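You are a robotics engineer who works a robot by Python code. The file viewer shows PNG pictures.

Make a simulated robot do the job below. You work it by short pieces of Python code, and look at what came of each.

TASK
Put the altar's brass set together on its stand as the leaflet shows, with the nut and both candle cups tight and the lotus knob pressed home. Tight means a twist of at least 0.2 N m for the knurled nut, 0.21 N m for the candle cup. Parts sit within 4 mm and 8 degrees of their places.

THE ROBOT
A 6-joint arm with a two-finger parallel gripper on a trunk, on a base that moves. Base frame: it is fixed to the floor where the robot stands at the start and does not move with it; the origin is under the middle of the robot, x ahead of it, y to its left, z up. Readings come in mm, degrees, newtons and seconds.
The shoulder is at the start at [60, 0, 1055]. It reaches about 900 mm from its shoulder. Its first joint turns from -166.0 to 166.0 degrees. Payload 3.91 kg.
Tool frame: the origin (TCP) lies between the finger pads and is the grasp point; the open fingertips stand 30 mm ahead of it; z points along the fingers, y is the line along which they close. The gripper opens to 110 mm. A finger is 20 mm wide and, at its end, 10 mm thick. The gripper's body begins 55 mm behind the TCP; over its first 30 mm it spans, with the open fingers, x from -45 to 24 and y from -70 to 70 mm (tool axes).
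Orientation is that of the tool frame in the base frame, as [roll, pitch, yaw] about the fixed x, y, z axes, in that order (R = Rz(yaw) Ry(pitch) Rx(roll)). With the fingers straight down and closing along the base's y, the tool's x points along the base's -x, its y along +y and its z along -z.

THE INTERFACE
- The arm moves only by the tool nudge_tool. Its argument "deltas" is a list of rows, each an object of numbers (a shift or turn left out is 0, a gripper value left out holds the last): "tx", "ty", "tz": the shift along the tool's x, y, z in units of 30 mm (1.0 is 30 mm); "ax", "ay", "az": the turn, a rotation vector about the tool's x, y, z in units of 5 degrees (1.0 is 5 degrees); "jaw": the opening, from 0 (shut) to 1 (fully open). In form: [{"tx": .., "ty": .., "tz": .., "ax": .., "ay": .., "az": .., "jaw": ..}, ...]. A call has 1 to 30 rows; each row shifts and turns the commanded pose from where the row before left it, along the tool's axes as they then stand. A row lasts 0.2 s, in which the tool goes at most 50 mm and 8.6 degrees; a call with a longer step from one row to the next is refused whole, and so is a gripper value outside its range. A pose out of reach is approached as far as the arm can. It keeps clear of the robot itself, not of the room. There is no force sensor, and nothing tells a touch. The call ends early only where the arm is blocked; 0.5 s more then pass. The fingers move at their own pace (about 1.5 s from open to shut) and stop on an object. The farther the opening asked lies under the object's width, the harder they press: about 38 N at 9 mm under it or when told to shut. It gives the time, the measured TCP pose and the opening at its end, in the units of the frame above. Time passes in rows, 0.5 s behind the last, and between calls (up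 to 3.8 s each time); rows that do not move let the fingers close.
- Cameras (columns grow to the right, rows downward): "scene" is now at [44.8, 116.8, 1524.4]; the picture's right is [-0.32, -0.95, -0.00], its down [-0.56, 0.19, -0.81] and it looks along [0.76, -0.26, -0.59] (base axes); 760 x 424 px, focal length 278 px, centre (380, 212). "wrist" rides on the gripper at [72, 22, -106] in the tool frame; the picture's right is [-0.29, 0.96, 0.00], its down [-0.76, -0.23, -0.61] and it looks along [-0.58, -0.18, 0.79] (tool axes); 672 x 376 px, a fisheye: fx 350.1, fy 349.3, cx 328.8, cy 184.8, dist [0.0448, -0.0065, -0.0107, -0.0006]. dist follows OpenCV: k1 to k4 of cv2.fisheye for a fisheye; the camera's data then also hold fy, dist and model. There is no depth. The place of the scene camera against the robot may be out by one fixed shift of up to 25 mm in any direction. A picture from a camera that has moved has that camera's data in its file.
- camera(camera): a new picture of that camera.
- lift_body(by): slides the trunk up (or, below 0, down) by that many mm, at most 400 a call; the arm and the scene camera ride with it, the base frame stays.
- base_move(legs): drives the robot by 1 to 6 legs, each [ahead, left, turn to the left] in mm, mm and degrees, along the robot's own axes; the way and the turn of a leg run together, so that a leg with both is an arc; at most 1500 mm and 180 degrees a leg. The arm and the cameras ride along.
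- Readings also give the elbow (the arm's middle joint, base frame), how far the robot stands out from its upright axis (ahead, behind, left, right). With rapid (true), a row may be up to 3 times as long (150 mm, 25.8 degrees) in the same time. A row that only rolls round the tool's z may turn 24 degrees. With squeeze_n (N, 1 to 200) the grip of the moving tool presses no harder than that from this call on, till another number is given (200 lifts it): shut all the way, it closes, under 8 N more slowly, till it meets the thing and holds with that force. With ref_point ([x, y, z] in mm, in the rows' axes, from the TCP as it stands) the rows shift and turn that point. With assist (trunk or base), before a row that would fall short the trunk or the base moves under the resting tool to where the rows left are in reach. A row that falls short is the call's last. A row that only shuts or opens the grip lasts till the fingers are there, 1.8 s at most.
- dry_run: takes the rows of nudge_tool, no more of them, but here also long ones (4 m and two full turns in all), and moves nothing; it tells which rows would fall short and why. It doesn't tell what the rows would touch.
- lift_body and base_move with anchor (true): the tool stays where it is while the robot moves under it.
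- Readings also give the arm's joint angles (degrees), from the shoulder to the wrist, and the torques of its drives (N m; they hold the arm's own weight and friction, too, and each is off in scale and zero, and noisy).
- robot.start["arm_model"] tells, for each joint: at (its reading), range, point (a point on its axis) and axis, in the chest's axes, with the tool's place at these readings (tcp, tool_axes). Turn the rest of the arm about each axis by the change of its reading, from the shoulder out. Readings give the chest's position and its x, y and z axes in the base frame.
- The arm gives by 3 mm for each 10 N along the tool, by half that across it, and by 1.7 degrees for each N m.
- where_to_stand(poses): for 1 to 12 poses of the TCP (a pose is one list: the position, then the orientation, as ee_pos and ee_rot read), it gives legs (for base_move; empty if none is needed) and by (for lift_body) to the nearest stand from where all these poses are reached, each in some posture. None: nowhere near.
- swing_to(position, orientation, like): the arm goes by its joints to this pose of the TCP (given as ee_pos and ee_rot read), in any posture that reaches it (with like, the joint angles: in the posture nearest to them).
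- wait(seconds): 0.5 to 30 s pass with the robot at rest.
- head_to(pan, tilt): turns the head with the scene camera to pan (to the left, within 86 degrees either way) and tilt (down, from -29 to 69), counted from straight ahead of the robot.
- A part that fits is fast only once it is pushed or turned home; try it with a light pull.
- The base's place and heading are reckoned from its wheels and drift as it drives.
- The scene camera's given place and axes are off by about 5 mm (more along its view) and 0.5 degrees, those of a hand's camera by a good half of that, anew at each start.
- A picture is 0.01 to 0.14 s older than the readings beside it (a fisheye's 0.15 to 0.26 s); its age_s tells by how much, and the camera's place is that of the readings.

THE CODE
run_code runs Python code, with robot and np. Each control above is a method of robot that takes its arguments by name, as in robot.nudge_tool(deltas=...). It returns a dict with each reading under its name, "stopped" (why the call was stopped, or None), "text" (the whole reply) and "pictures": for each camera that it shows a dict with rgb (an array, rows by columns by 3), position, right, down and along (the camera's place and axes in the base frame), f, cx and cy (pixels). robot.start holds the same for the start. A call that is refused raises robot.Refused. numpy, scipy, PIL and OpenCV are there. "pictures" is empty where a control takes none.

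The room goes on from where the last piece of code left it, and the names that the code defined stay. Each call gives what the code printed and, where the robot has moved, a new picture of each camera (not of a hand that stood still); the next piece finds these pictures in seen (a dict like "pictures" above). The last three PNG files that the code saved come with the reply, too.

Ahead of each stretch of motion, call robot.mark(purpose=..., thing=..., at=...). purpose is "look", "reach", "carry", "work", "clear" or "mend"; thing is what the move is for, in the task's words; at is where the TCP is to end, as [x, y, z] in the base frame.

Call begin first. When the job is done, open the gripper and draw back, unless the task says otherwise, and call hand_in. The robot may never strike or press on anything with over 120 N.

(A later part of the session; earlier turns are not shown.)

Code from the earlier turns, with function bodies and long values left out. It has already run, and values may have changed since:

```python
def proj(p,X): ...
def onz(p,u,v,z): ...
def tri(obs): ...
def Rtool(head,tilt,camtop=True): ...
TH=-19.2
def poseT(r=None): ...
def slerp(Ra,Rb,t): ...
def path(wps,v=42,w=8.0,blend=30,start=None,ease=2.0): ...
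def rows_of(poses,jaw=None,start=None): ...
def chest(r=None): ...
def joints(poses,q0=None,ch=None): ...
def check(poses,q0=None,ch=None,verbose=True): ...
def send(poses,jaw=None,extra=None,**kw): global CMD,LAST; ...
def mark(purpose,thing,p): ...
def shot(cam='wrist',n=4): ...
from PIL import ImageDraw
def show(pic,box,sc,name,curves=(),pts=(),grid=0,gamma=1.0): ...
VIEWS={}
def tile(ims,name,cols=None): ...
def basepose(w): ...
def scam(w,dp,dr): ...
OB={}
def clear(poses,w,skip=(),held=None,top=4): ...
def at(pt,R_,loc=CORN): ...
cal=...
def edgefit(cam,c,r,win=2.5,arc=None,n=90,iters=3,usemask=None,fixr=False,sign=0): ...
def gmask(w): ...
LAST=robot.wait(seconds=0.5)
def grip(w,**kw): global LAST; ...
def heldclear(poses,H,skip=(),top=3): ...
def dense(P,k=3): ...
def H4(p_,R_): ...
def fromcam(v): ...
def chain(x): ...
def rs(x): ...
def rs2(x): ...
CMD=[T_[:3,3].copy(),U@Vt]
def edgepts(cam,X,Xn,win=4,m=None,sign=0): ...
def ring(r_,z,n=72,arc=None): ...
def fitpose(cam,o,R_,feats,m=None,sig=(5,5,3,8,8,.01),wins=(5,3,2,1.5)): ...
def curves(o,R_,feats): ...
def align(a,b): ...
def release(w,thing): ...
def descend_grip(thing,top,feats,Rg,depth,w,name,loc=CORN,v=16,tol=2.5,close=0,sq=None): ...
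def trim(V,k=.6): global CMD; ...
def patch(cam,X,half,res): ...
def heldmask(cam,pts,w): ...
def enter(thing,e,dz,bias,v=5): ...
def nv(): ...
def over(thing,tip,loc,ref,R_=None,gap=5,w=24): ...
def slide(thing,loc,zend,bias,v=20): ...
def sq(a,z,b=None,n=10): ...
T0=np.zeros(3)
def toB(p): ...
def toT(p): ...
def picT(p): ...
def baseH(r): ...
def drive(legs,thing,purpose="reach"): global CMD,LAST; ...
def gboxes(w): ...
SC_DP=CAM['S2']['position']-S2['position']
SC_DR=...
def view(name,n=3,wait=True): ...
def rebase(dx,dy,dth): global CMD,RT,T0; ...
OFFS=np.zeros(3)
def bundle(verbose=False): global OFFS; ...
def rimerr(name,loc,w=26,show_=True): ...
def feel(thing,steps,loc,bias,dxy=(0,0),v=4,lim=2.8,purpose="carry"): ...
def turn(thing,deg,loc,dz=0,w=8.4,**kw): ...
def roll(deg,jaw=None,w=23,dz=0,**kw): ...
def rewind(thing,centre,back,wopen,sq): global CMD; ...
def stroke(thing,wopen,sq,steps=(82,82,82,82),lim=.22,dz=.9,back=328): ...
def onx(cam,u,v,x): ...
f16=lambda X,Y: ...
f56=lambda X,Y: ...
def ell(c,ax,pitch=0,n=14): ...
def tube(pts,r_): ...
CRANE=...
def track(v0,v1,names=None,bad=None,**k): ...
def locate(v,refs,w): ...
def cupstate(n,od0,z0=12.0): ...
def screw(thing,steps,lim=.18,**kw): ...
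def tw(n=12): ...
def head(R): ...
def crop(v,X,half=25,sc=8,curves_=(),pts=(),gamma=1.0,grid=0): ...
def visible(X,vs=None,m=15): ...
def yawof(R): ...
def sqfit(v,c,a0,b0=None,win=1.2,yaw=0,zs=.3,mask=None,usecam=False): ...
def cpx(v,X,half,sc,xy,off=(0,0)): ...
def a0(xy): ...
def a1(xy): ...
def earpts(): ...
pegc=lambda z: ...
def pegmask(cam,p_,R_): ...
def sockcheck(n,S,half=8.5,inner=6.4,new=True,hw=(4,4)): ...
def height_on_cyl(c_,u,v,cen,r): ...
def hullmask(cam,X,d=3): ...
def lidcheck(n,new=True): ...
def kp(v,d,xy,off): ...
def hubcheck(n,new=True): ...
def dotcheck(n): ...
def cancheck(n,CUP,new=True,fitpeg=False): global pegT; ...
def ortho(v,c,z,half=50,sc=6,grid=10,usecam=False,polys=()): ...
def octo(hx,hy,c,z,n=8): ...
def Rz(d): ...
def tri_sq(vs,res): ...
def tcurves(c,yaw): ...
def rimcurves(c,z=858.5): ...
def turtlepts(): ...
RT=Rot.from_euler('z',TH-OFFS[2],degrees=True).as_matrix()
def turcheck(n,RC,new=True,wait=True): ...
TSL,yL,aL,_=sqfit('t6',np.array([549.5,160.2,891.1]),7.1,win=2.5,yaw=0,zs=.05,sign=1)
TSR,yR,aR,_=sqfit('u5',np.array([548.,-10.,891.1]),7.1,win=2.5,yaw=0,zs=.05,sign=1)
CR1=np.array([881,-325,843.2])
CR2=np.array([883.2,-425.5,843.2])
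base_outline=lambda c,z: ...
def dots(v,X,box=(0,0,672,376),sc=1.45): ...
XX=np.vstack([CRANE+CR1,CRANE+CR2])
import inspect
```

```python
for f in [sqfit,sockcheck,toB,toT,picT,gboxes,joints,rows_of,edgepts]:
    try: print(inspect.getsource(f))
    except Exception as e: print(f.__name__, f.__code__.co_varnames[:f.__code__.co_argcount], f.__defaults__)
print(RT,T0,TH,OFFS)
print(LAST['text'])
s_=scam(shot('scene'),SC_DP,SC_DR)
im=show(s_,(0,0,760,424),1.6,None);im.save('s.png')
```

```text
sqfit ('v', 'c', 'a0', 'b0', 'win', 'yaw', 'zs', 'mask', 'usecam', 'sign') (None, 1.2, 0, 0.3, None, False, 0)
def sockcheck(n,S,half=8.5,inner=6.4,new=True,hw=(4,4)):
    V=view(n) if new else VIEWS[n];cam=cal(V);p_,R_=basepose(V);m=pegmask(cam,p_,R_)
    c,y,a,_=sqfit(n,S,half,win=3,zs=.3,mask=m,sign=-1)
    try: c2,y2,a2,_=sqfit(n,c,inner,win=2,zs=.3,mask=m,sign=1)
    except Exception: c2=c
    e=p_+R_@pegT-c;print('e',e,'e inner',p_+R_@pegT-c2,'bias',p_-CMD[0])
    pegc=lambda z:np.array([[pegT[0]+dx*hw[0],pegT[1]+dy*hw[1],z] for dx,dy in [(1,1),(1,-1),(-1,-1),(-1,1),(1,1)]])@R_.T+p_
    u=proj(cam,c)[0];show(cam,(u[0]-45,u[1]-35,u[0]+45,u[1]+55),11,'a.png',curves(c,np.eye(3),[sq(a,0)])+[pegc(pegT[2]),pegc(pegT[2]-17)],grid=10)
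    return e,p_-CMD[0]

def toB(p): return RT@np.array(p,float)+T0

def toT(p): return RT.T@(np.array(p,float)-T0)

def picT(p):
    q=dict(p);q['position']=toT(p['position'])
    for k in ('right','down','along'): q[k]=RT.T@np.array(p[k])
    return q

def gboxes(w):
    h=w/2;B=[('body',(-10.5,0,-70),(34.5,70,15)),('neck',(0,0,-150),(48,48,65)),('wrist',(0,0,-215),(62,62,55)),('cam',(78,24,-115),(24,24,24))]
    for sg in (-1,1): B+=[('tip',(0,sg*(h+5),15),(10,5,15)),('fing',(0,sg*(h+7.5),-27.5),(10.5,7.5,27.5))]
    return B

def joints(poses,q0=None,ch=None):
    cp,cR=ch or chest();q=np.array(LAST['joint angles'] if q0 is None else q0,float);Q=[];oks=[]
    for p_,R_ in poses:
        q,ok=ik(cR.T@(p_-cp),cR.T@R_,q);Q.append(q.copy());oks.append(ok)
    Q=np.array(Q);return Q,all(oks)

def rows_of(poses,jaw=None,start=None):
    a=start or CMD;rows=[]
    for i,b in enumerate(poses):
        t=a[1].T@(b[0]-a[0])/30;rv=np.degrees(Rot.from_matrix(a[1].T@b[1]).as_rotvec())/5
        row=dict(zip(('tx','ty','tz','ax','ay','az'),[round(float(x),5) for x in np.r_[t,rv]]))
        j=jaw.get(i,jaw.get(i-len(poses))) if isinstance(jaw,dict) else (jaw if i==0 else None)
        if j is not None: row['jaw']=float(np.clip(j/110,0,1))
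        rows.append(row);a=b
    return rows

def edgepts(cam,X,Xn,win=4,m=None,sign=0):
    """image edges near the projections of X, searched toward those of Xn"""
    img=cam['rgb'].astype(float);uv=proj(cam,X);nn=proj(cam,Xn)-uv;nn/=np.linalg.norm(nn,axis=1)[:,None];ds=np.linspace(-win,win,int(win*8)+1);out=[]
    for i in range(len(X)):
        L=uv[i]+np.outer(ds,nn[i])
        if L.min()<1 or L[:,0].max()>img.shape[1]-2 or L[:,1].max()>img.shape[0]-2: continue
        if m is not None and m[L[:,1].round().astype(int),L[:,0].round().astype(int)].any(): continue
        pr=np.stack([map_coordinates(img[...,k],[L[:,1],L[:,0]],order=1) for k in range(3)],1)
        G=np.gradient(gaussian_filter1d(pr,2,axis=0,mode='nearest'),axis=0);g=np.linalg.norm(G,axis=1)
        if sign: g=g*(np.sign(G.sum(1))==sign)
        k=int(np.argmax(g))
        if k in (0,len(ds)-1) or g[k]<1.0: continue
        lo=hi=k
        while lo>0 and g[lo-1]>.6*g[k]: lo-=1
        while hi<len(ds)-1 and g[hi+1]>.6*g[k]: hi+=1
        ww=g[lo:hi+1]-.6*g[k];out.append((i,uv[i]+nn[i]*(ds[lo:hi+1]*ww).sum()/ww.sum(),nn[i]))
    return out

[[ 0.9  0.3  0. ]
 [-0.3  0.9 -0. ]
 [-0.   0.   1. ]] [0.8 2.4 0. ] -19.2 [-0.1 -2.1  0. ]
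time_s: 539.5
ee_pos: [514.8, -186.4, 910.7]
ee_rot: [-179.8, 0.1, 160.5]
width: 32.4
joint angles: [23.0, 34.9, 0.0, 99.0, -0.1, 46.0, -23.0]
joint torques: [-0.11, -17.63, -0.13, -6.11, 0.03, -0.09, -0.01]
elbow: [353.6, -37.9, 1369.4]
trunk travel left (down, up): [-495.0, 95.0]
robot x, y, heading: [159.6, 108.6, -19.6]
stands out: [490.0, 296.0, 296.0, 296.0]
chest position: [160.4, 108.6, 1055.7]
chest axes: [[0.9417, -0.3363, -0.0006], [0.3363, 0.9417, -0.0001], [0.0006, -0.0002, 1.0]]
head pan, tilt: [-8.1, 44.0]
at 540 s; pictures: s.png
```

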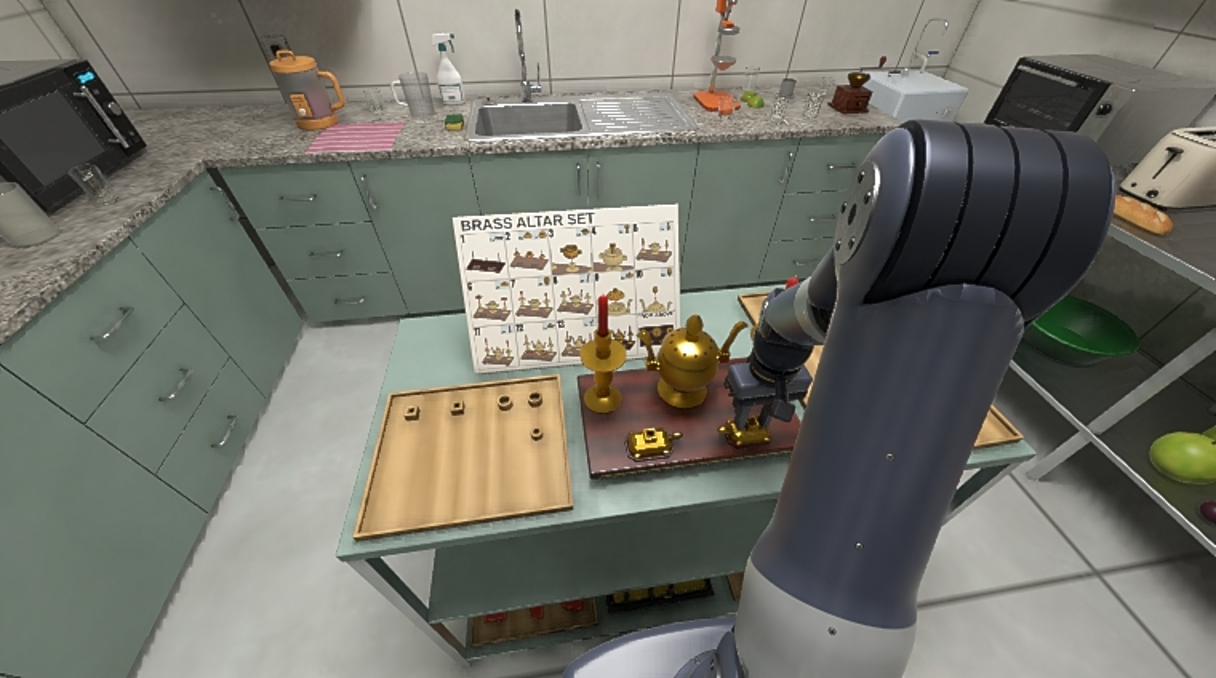

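```python
cp,cR=chest();print(cp,cR,CR1,CR2,TSL,TSR)
dxy=Rz(-0.41)@np.array([25,-443,0.])
ch2=(cp+dxy+[0,0,80],cR);print(ch2[0])
st=[CMD[0]+dxy+[0,0,80],CMD[1]]
Rg=Rtool(90,-22);print(Rg.round(2))
BODY=np.array([0,0,23.])
def gpose(CR,R_=Rg): return at(np.array(CR)+[0,0,72],R_,BODY)
g1=gpose(CR1);g2=gpose(CR2);print(g1,g2)
pre=g1-Rg[:,2]*55
P=path([(np.array([740,-290,1030.]),slerp(st[1],Rg,.7)),(pre+[-10,25,20],Rg),(pre,Rg)],w=14,start=st)
print(check(P,ch=ch2));clear(P,46)
q=joints(P,ch=ch2)[0][-1]
P2=path([(g1,Rg)],start=[pre,Rg]);print(check(P2,q0=q,ch=ch2));clear(P2,46)
print(CRANE.min(0),CRANE.max(0))
```

```text
[ 115.6  152.9 1055.7] [[ 1.  0.  0.]
 [-0.  1.  0.]
 [-0. -0.  1.]] [ 881.  -325.   843.2] [ 883.2 -425.5  843.2] [549.6 160.8 891.1] [547.6  -8.6 891.1]
[ 137.5 -290.3 1135.7]
[[ 0.   1.  -0. ]
 [ 0.9 -0.  -0.4]
 [-0.4  0.  -0.9]]
[ 881.  -316.4  936.5] [ 883.2 -416.9  936.5]
rows 12 ik True margin [142.  38.  99.  11. 142.  26.  74.] maxstep [ 6. 10.  0. 19.  4. 10. 18.] end [ -6.  80.   0.  13. -22.  89.  97.]
True
clear [('crane1', (29.1, 'tip', 11)), ('crane2', (96.9, 'tip', 11)), ('canR', (103.1, 'cam', 6)), ('hold1', (115.3, 'tip', 11))]
rows 3 ik True margin [158.  35.  99.  12. 142.  27.  75.] maxstep [1. 2. 0. 1. 0. 3. 0.] end [ -5.  83.   0.  15. -22.  83.  97.]
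True
clear [('crane1', (8.0, 'tip', 2)), ('crane2', (52.4, 'tip', 2)), ('hold1', (63.9, 'tip', 2)), ('tray', (77.0, 'tip', 2))]
[-14.8 -43.7 -14. ] [ 14.9  44.4 149. ]
at 540 s; pictures: none, as the robot has not moved
```

```python
c0=chest()[0].copy()
mark("clear","right turtle",CMD[0]+[0,0,80])
LAST=robot.lift_body(by=80);print(LAST['stopped'],LAST['time_s'],LAST['chest position'])
CMD=[CMD[0]+chest()[0]-c0,CMD[1]];print(CMD[0],poseT()[0])
V=view('turR_up')
try:
    print(sqfit('turR_up',TSR,7.1,win=2.5,zs=.3,sign=1))
except Exception as e: print('fit',e)
tile([crop('turR_up',TSR,60,6,curves(TSR,np.eye(3),[sq(9.1,0),sq(7.1,0)]))],'a.png')
```

```text
None 541.1 [160.2, 108.4, 1134.8]
[551.2 -11.1 988.3] [548.6 -10.2 990.1]
turR_up pic-cmd [-4.   0.6  1.7] [-0.03, 0.04, -0.12]
turR_up [547.3 -10.  891.1] yaw 0.7 half 7.05 7.05 n 40 med 0.16
(array([547.3, -10. , 891.1]), np.float64(0.6971174708041858), np.float64(7.047890812422506), np.float64(7.047890812422506))
at 542 s; pictures: scene, wrist, a.png
```

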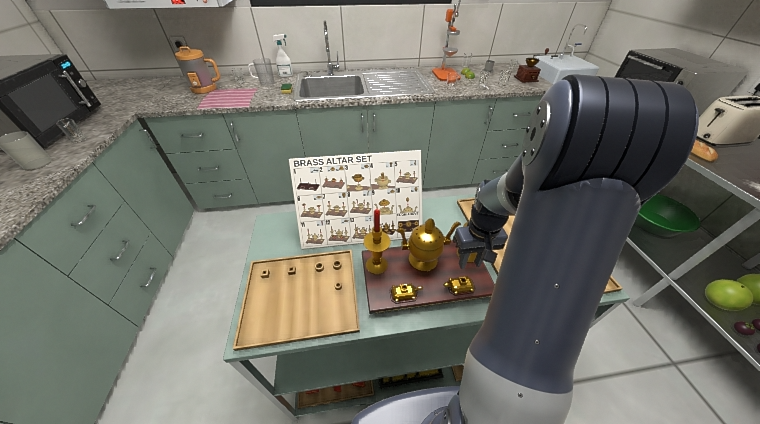

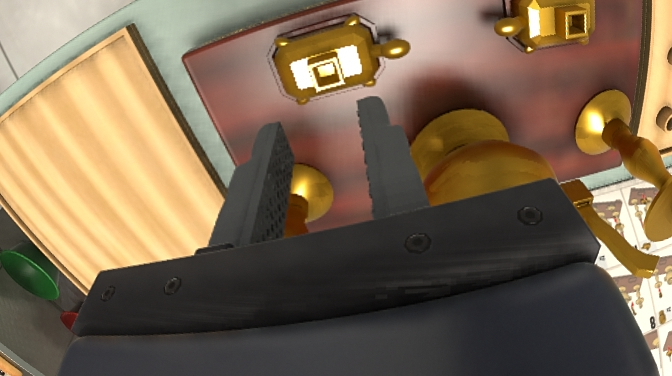

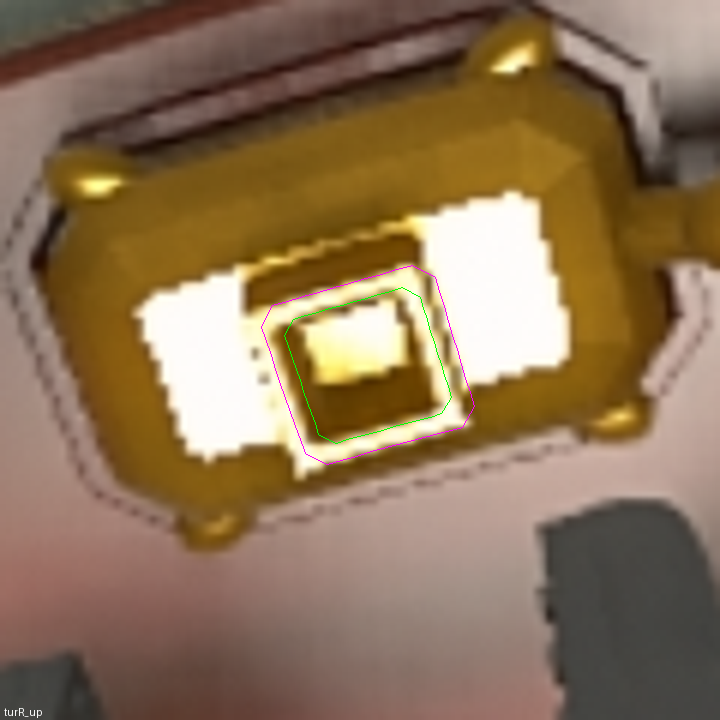

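```python
TSR=np.array([547.4,-9.6,891.1])
dxy=Rz(-0.41)@np.array([24,-443,0.])
clear([(CMD[0]+dxy*t,CMD[1]) for t in np.linspace(0,1,30)],32)
drive([[24,-443,0]],"crane")
print(chest(),poseT()[0],CMD[0]);print(LAST['text'])
s_=scam(shot('scene'),SC_DP,SC_DR)
im=show(s_,(0,0,760,424),1.6,None);d=ImageDraw.Draw(im)
for X in (CRANE[::3]+CR1,CRANE[::3]+CR2,np.array([TSL,TSR])):
    for u,w in proj(s_,X): d.point([((u+.5)*1.6,(w+.5)*1.6)],fill=(0,0,255))
im.save('s.png')
```

```text
clear [('canR', (44.7, 'neck', 7)), ('cupR', (46.0, 'body', 9)), ('dishR', (52.5, 'tip', 6)), ('knob', (54.9, 'body', 0))]
None 544.3 [33.1, -316.9, -18.9] [32.3, -321.2, 1133.6]
reading-cmd [-2.7 -2.3  2.4]
(array([ 136.3, -295.2, 1133.6]), array([[ 1., -0.,  0.],
       [ 0.,  1.,  0.],
       [-0., -0.,  1.]])) [ 571.2 -451.5  990.7] [ 573.9 -449.1  988.3]
time_s: 544.3
ee_pos: [391.4, -612.1, 990.7]
ee_rot: [-179.7, 0.0, 161.2]
width: 32.4
joint angles: [23.0, 34.8, 0.0, 98.9, -0.1, 46.2, -23.0]
joint torques: [-0.53, -18.43, -0.33, -6.32, -0.08, -0.18, 0.04]
elbow: [224.4, -462.1, 1451.8]
trunk travel left (down, up): [-573.0, 17.0]
robot x, y, heading: [33.1, -316.9, -18.9]
stands out: [491.0, 296.0, 296.0, 296.0]
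chest position: [32.3, -321.2, 1133.6]
chest axes: [[0.9457, -0.325, -0.0006], [0.325, 0.9457, -0.0005], [0.0008, 0.0003, 1.0]]
head pan, tilt: [-8.1, 44.0]
at 544 s; pictures: scene, wrist, s.png
```

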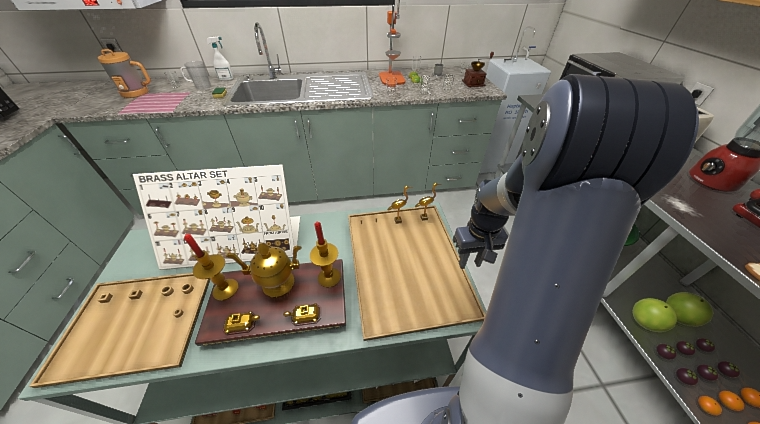

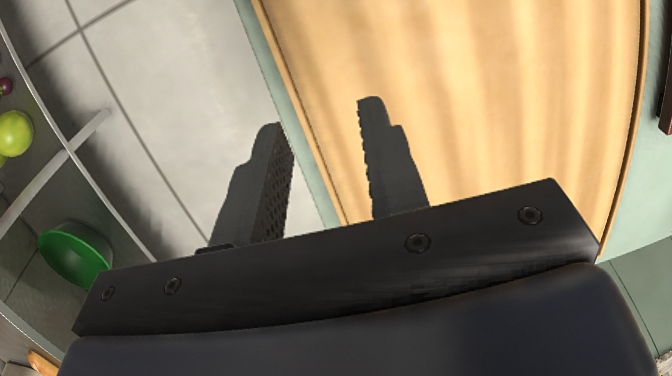

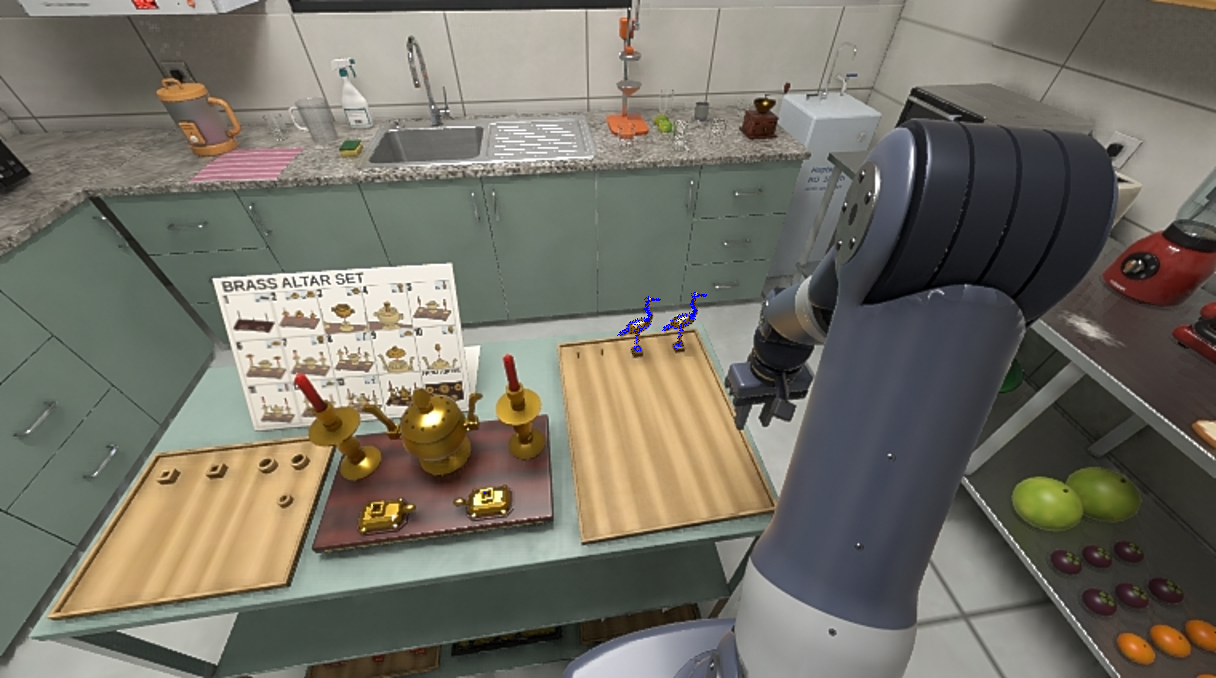

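```python
g1=gpose(CR1);pre=g1-Rg[:,2]*50
P=path([(np.array([760,-305,1020.]),slerp(CMD[1],Rg,.75)),(pre+[-6,18,16],Rg),(pre,Rg)],w=14,blend=40)
assert check(P);assert clear(P,50)>15
mark("reach","crane",pre);send(P,jaw=50,rapid=True)
V=view('cr1a')
tile([dots('cr1a',np.vstack([CRANE[::2]+CR1,CRANE[::2]+CR2]))],'a.png')
show(cal(V),(150,0,520,260),3,'b.png',grid=20)
```

```text
rows 11 ik True margin [143.  37.  99.  10. 142.  25.  75.] maxstep [ 5. 10.  0. 18.  4.  9. 20.] end [ -6.  81.   0.  12. -22.  90.  97.]
clear [('crane1', (29.3, 'tip', 10)), ('crane2', (92.9, 'tip', 10)), ('hold1', (110.7, 'tip', 10)), ('canR', (121.1, 'cam', 5))]
t 547.0 at [ 877.7 -299.5  985.3] err [-3.3 -1.8  2.4] rot [-0.2  0.1  0.1] w 50.4 q [ -6.  79.   0.  15. -22.  88.  97.] tq [-0.28, -32.71, -0.13, -9.49, -0.42, -0.15, -0.05]
cr1a pic-cmd [-3.3 -3.1  1.6] [-0.15, -0.07, 0.21]
at 548 s; pictures: scene, wrist, a.png, b.png
```

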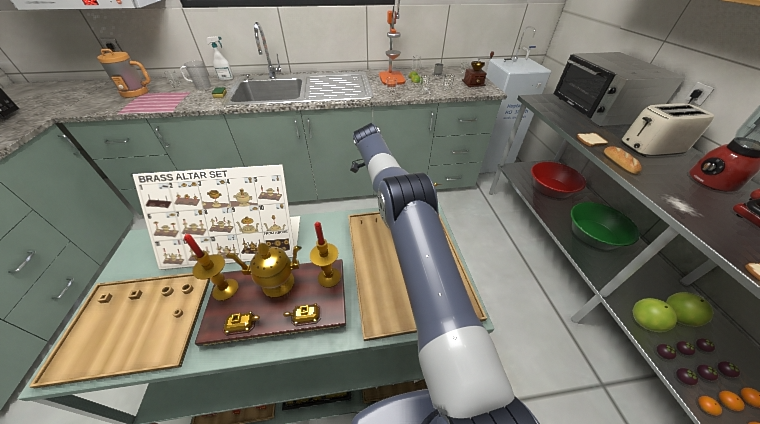

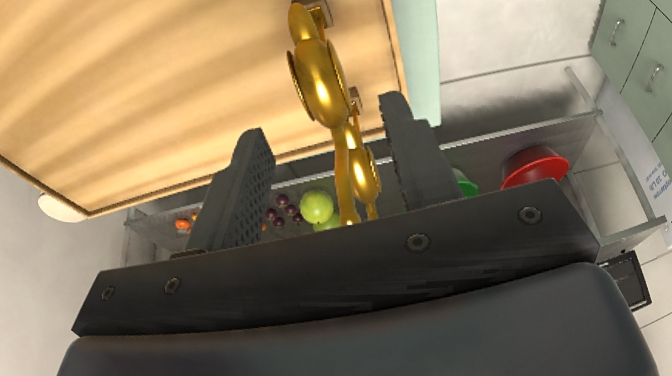

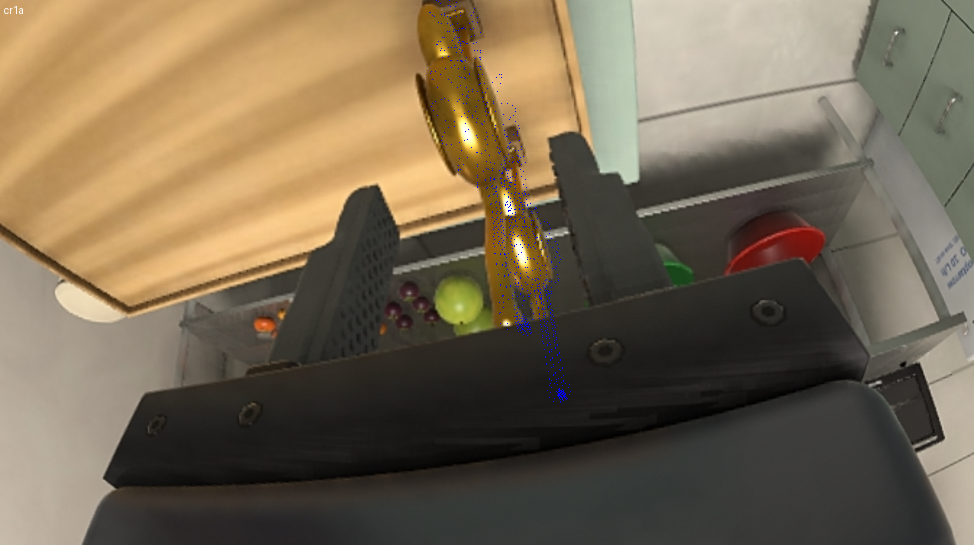

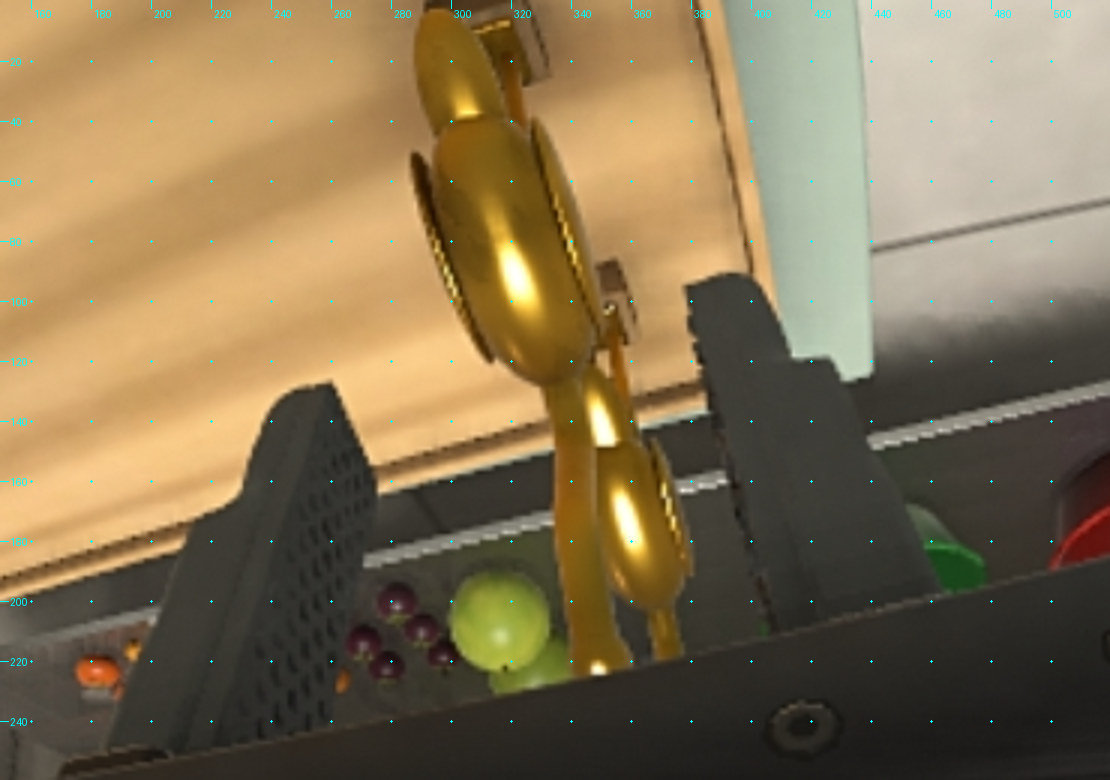

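```python
print(visible(CR1+[0,0,72]))
print(OB['hold1'].min(0),OB['hold1'].max(0))
def rect(c,ha,hl,z): return np.array([[c[0]+x*ha,c[1]+y*hl,z] for x,y in [(1,1),(1,-1),(-1,-1),(-1,1),(1,1)]])
cam=cal(VIEWS['cr1a'])
a=show(cam,(280,0,345,50),10,None,[rect(CR1,8.2,8.7,843.2),rect(CR1,11.5,11.5,840)],grid=10,gamma=.8)
b=show(cam,(325,75,390,125),10,None,[rect(CR2,8.2,8.7,843.2),rect(CR2,11.5,11.5,840)],grid=10,gamma=.8)
tile([a,b],'a.png')
s_=scam(shot('scene'),SC_DP,SC_DR)
show(s_,(130,160,400,350),4,'b.png',[rect(TSL,9.1,9.1,891.1),rect(TSR,9.1,9.1,891.1)])
```

```text
[('A', 676), ('K', 214), ('L', 186), ('s0', 207), ('s3', 184), ('cr1a', 192)]
[ 870.1 -338.   828.2] [ 892.1 -312.   842.2]
at 548 s; pictures: a.png, b.png
```

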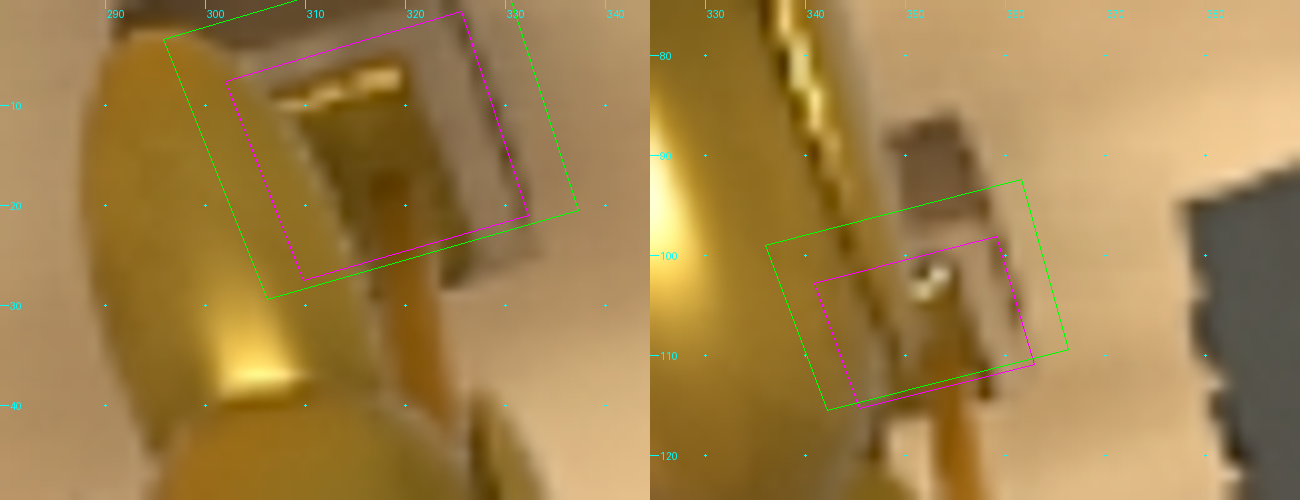

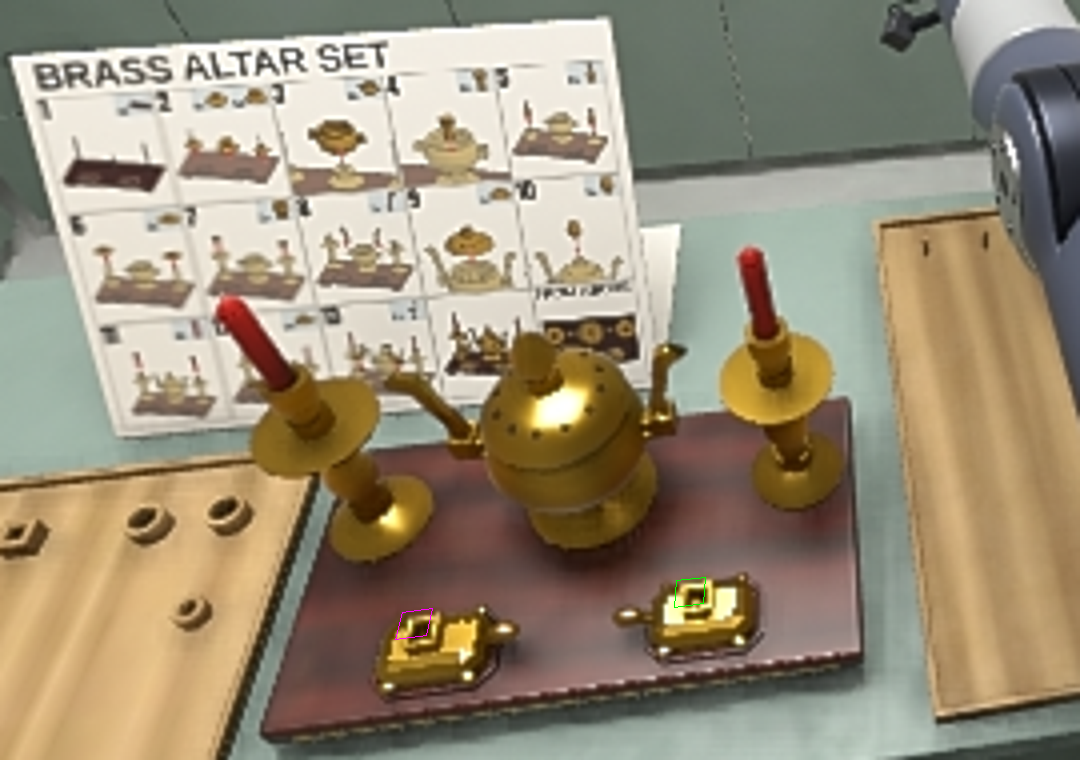

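```python
for uv in [(319.6,6.3),(326.3,24.5),(307,10.2)]: print('plate',onz(cam,*uv,843.2))
for uv in [(333.3,25.3),(324.3,28.3)]: print('holder',onz(cam,*uv,840))
print('leg',onz(cam,318.4,17.5,843.2))
for uv in [(354,101),(357.8,112)]: print('plate2',onz(cam,*uv,843.2))
ims=[]
for v in ['K','L','s0','s3']:
    ims.append(crop(v,CR1+[0,0,60],110,2.6))
tile(ims,'a.png',2)
tile([crop(v,CR1,22,12,[rect(CR1,8.2,8.7,843.2),rect(CR1,11.5,11.5,840)]) for v in ['K','L','s0','s3']],'b.png',2)
```

```text
plate [ 884.2 -319.3  843.2]
plate [ 884.4 -335.1  843.2]
plate [ 875.3 -319.4  843.2]
holder [ 888.8 -339.5  840. ]
holder [ 882.  -339.9  840. ]
leg [ 880.9 -327.7  843.2]
plate2 [ 886.3 -418.7  843.2]
plate2 [ 886.7 -433.9  843.2]
at 548 s; pictures: a.png, b.png
```

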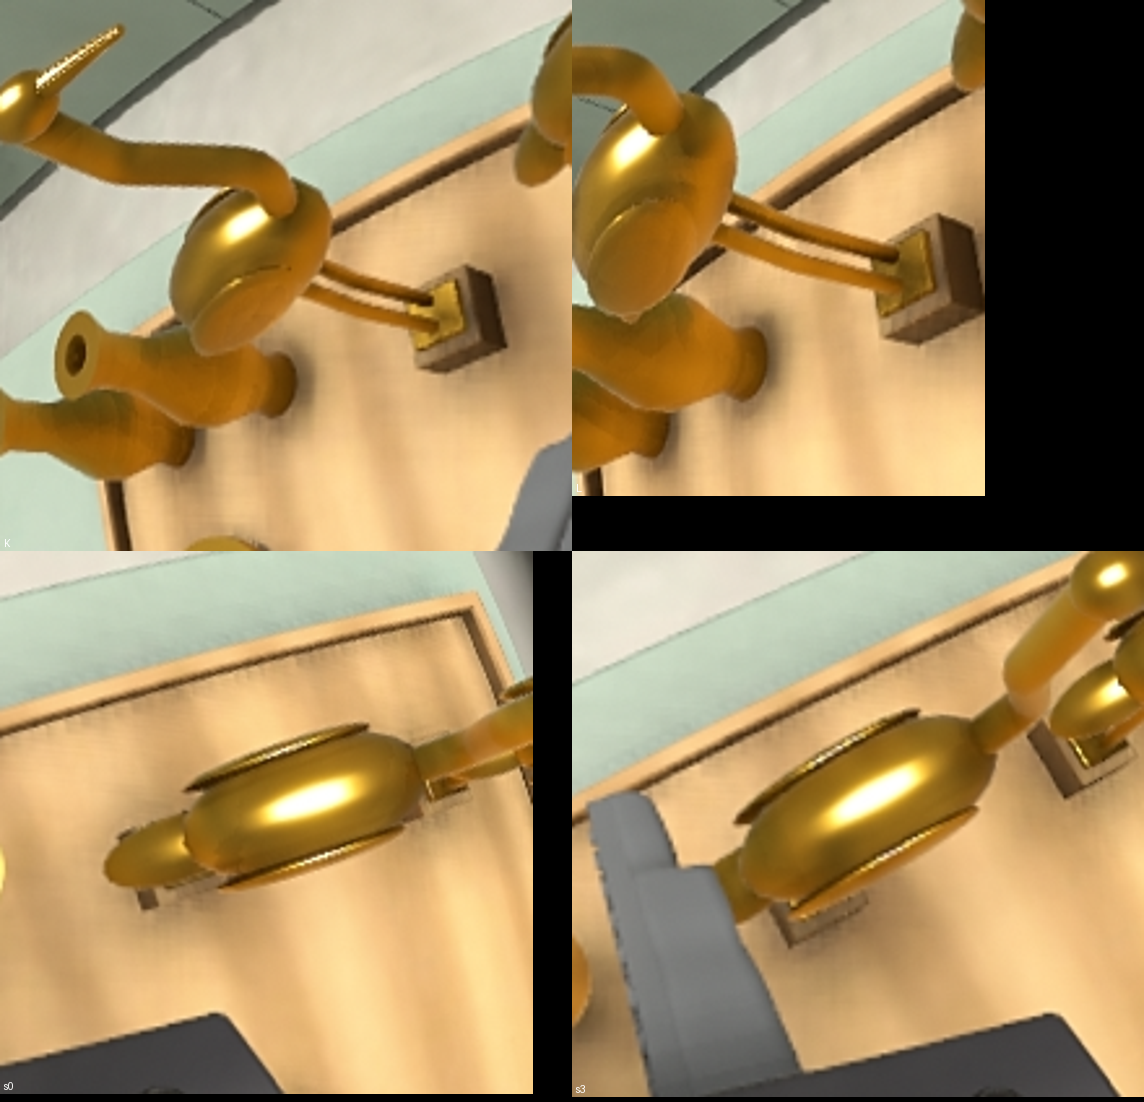

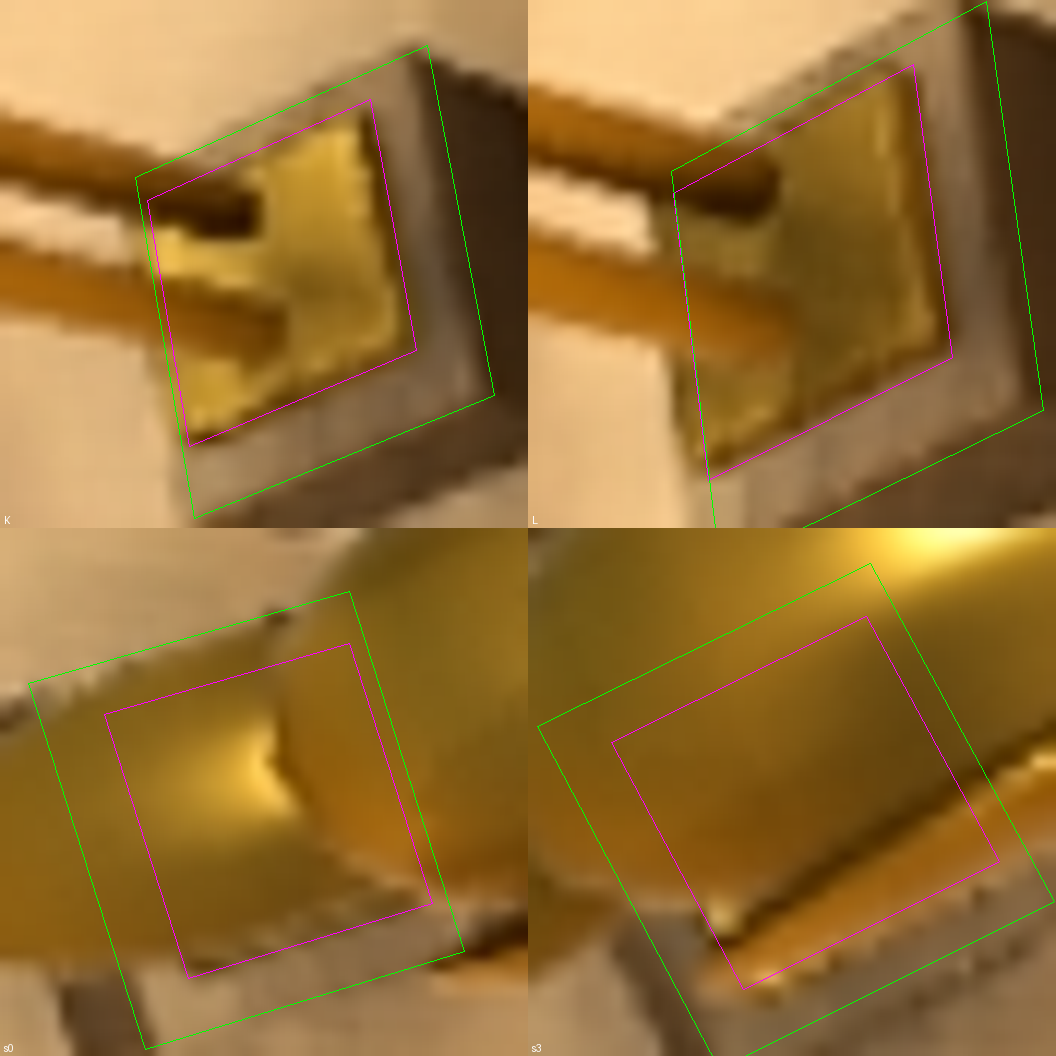

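```python
def unc(v,X,half,sc,x,y,ox=0,oy=0):
    c=cal(VIEWS[v]);u=proj(c,np.array(X,float))[0];x0=max(int(u[0]-half),0);y0=max(int(u[1]-half),0)
    return c,(x-ox)/sc+x0-.5,(y-oy)/sc+y0-.5
X0=CR1+[0,0,60];O={'K':(0,0),'L':(572,0),'s0':(0,551),'s3':(572,551)}
def tr_(d): 
    X,r=tri([unc(v,X0,110,2.6,*p,*O[v]) for v,p in d.items()]);return (X-CR1).round(1),r.round(1)
print('near wing mid',tr_({'K':(241,310),'L':(637,257),'s0':(310,860),'s3':(884,864)}))
print('near wing tail tip',tr_({'K':(200,352),'L':(607,313),'s0':(218,887),'s3':(790,915)}))
print('near wing front tip',tr_({'K':(290,270),'L':(678,203),'s0':(403,829),'s3':(977,810)}))
print('body mid',tr_({'K':(251,262),'L':(655,205),'s0':(303,803),'s3':(868,806)}))
print('far wing mid',tr_({'s0':(277,755),'s3':(826,765)}))
cam=cal(VIEWS['cr1a'])
def pb(x,y): return 150+x/3-.5,y/3-.5
for nm,p in dict(nt=(414,153),nf=(493,362),ft=(533,118),ff=(600,345)).items():
    print(nm,[onz(cam,*pb(*p),843.2+z).round(1) for z in (66,72,78)])
```

```text
near wing mid (array([-11.2,   4.9,  71.9]), array([0.4, 1.5, 0.8, 1.5]))
near wing tail tip (array([-11.8,  25.5,  66.6]), array([0.3, 0.7, 0.9, 1.1]))
near wing front tip (array([-11.3, -16.1,  77.4]), array([0.1, 0.5, 0.4, 0.9]))
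body mid (array([-0.4,  1.6, 70.2]), array([0. , 0.1, 0.6, 0.7]))
far wing mid (array([10.7,  4.2, 69.4]), array([0.5, 0.5]))
nt [array([ 866.6, -300.4,  909.2]), array([ 868. , -296.1,  915.2]), array([ 869.4, -291.9,  921.2])]
nf [array([ 863.1, -357.3,  909.2]), array([ 864.6, -350.7,  915.2]), array([ 866.2, -344.1,  921.2])]
ft [array([ 887.6, -300.4,  909.2]), array([ 888.1, -296.2,  915.2]), array([ 888.7, -291.9,  921.2])]
ff [array([ 885.6, -360.6,  909.2]), array([ 886.2, -353.9,  915.2]), array([ 886.8, -347.2,  921.2])]
at 548 s; pictures: none, as the robot has not moved
```

```python
DRIFT=np.array([-4.2,-3.0,0])
CR1o,CR2o=CR1.copy(),CR2.copy()
CR1=np.array([876.8,-327.6,843.2]);CR2=np.array([878.8,-427.5,843.2])
for k in OB: OB[k]=OB[k]+DRIFT
TSL=TSL+DRIFT;TSR=TSR+DRIFT
BODY=np.array([0,0,20.]);WM=np.array([0,3.4,71.3])
bias=basepose(VIEWS['cr1a'])[0]-CMD[0];print(bias)
g1=at(CR1+WM,Rg,BODY)
P=path([(g1-bias,Rg)],v=22)
assert check(P);clear([(p_+bias,R_) for p_,R_ in P],50)
mark("reach","crane",g1);send(P)
V=view('cr1b');p_,R_=basepose(V);print('grip point',p_+R_@BODY-CR1-WM)
cam=cal(V)
WING=lambda C,s:np.array([[s*11.3,4.2+21.5*np.cos(t)*.967+11*np.sin(t)*.25,71.7-21.5*np.cos(t)*.25+11*np.sin(t)*.967] for t in np.linspace(0,2*np.pi,40)])+C
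show(cam,(200,0,480,230),4,'a.png',[WING(CR1,1),WING(CR1,-1),rect(CR1,7.8,7.8,843.2)],grid=20)
```

```text
[-3.3 -2.4  2.1]
rows 5 ik True margin [158.  35.  99.  12. 142.  27.  74.] maxstep [0. 1. 0. 1. 0. 2. 0.] end [ -5.  83.   0.  16. -22.  83.  98.]
clear [('crane1', (10.0, 'tip', 4)), ('crane2', (54.4, 'tip', 4)), ('hold1', (61.0, 'tip', 4)), ('tray', (73.5, 'tip', 4))]
t 549.4 at [ 877.  -318.4  933.9] err [-3.1 -4.1  2.9] rot [-0.2  0.1  0.1] w 50.4 q [ -4.  82.   0.  17. -22.  82.  98.] tq [-0.28, -32.65, -0.07, -9.57, -0.36, -0.1, -0.08]
cr1b pic-cmd [-2.2 -3.5  3.7] [-0.17, 0.01, 0.13]
grip point [ 0.6 -1.3  1.3]
at 550 s; pictures: scene, wrist, a.png
```

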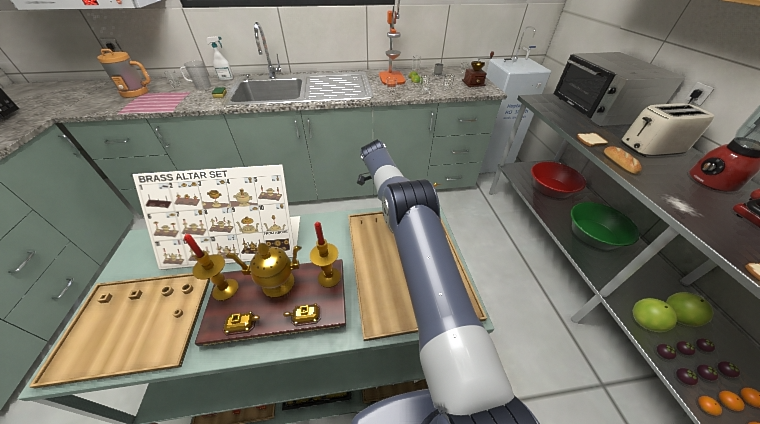

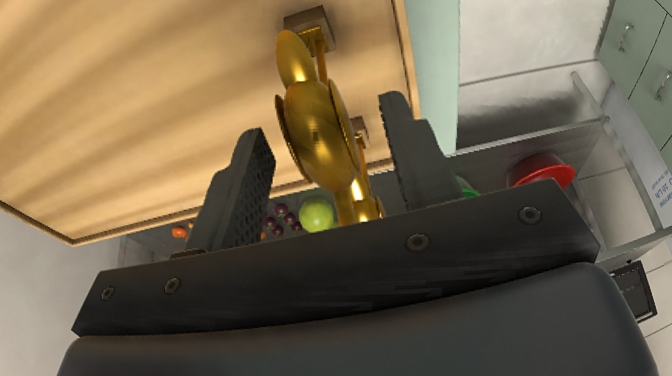

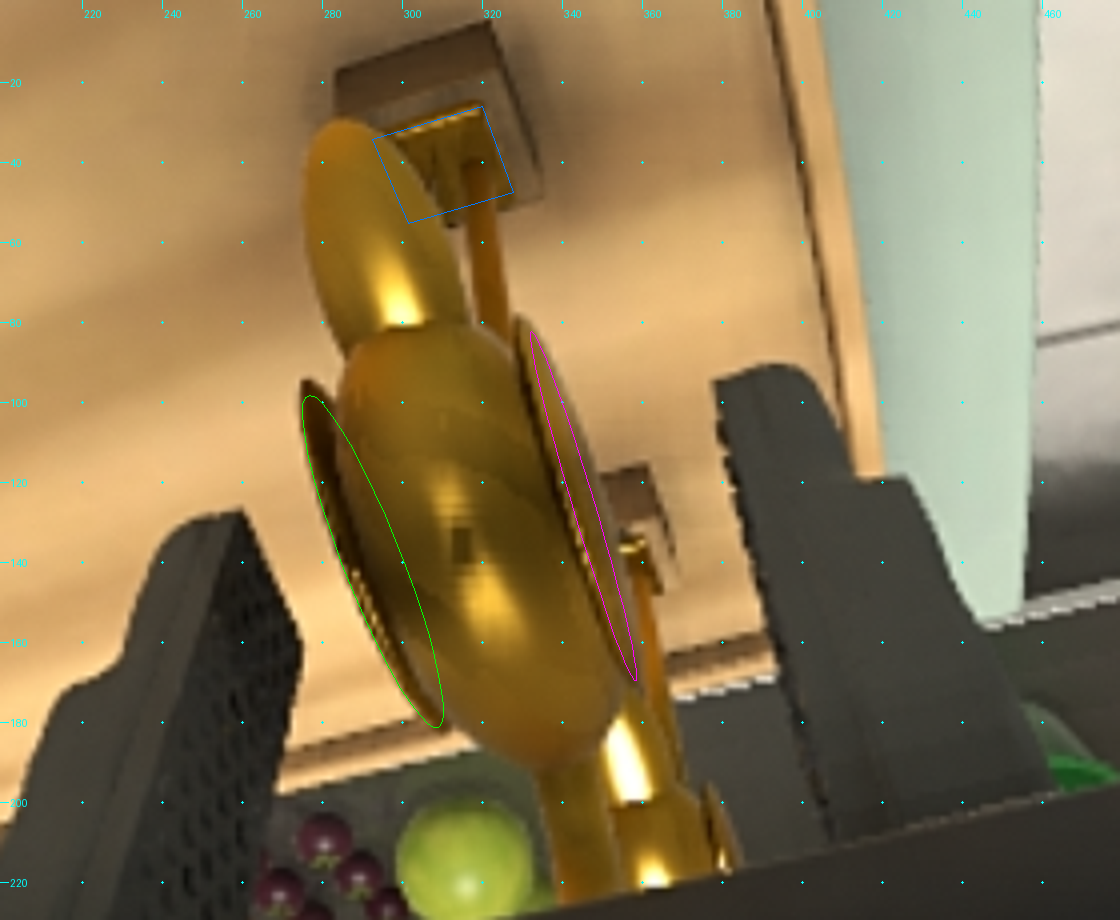

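```python
mark("reach","crane",poseT()[0]);grip(0,squeeze_n=32)
V=view('cr1c');p_,R_=basepose(V);cam=cal(V)
show(cam,(200,0,480,230),4,'a.png',[WING(CR1,1),WING(CR1,-1),rect(CR1,7.8,7.8,843.2)],grid=20)
```

```text
grip 24.9 None [-3.4 -3.9  3.2] [-0.15, -32.97, -0.32, -10.07, -0.62, -0.17, 0.01]
cr1c pic-cmd [-2.5 -3.3  4. ] [-0.3, -0.17, 0.09]
at 552 s; pictures: scene, wrist, a.png
```

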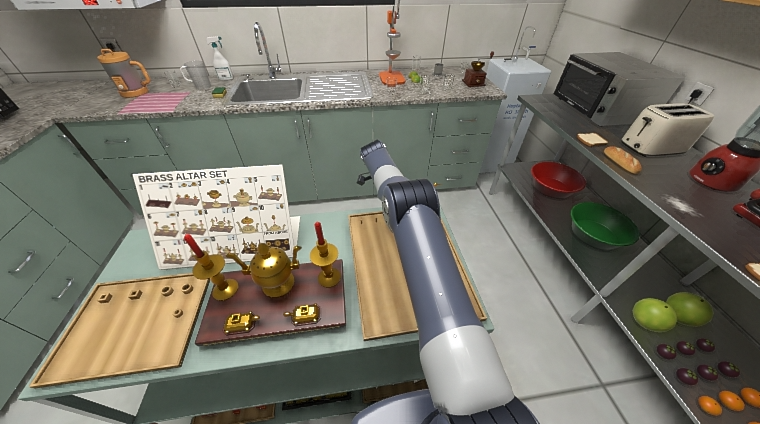

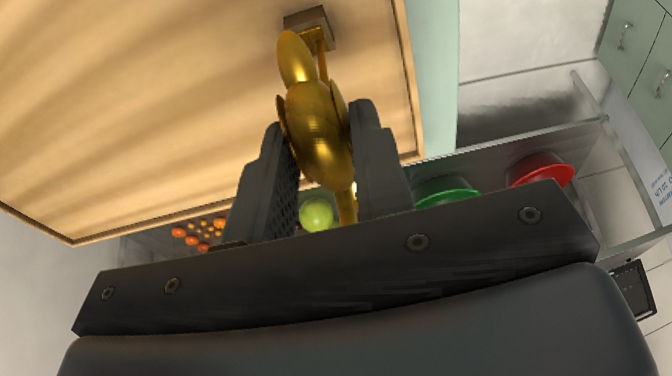

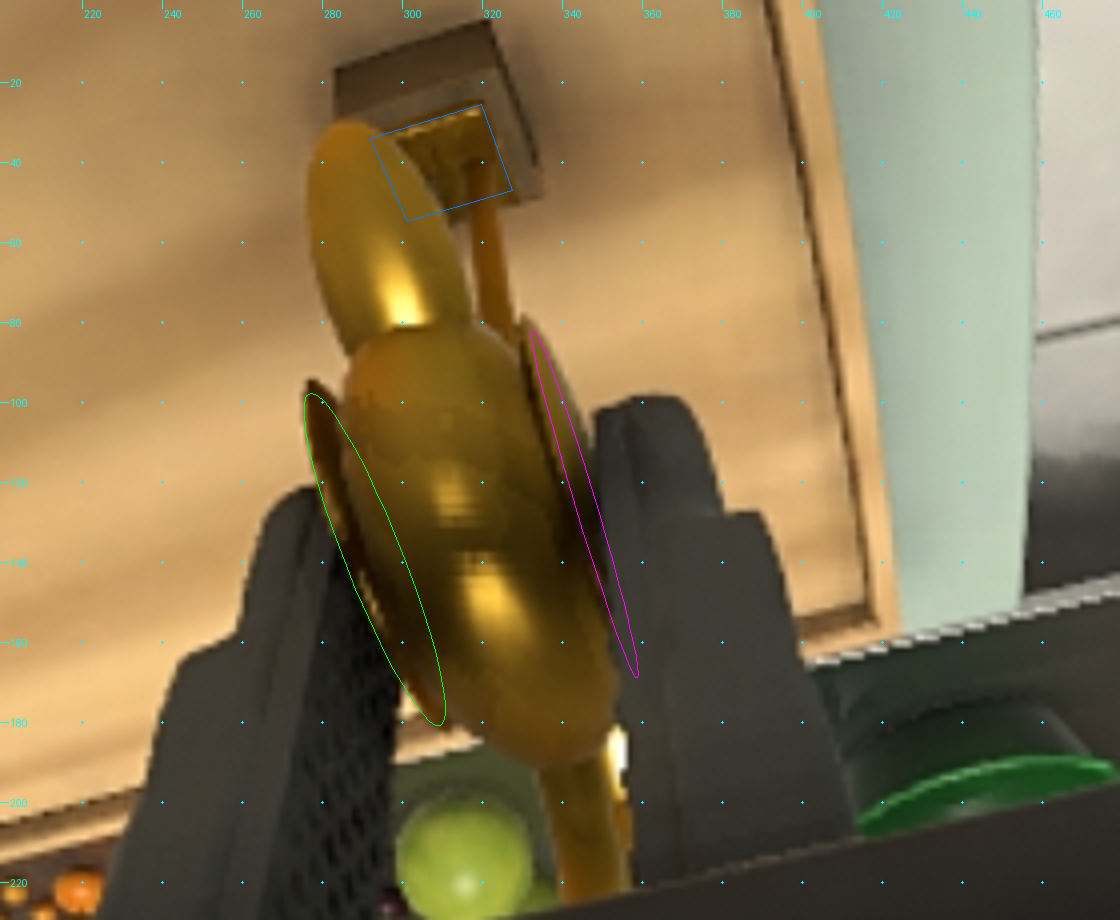

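```python
pG,RGr=basepose(VIEWS['cr1c'])
plT=RGr.T@(CR1-pG);RcT=RGr.T.copy();print('plate in tool',plT)
HELD=(CRANE+CR1-pG)@RGr
t=CMD[0]+[0,0,34]
P=path([(CMD[0]+[0,0,18],Rg),(t,Rg)],v=10,blend=3);assert check(P)
mark("carry","crane",t);send(P)
V=view('cr1d');p_,R_=basepose(V);cam=cal(V)
def inH(X,p_,R_): return (np.array(X,float)@RcT.T+plT)@R_.T+p_
def crw(p_,R_,pz=-15,hw=4.5): return [inH(WING(np.zeros(3),1),p_,R_),inH(WING(np.zeros(3),-1),p_,R_),inH(rect([0,0],7.8,7.8,0),p_,R_),inH(rect([0,0],hw,hw,pz),p_,R_)]
a=show(cam,(255,0,355,100),6,None,crw(p_,R_)+[rect(CR1,11.5,11.5,840)],grid=10,gamma=.8)
b=show(cam,(255,0,355,100),6,None,gamma=.8)
tile([a,b],'a.png')
```

```text
plate in tool [25.7 -0.7 88.2]
rows 6 ik True margin [159.  35.  99.  14. 142.  29.  74.] maxstep [0. 1. 0. 2. 0. 1. 0.] end [ -5.  80.   0.  16. -22.  86.  97.]
t 553.4 at [ 876.1 -316.6  967.8] err [-3.9 -2.4  2.8] rot [-0.3 -0.3  0.2] w 24.8 q [ -4.  79.   0.  19. -22.  84.  97.] tq [-0.52, -33.74, -0.16, -10.34, -0.54, 0.0, -0.07]
cr1d pic-cmd [-3.1 -2.1  3.7] [-0.33, -0.28, 0.16]
at 554 s; pictures: scene, wrist, a.png
```

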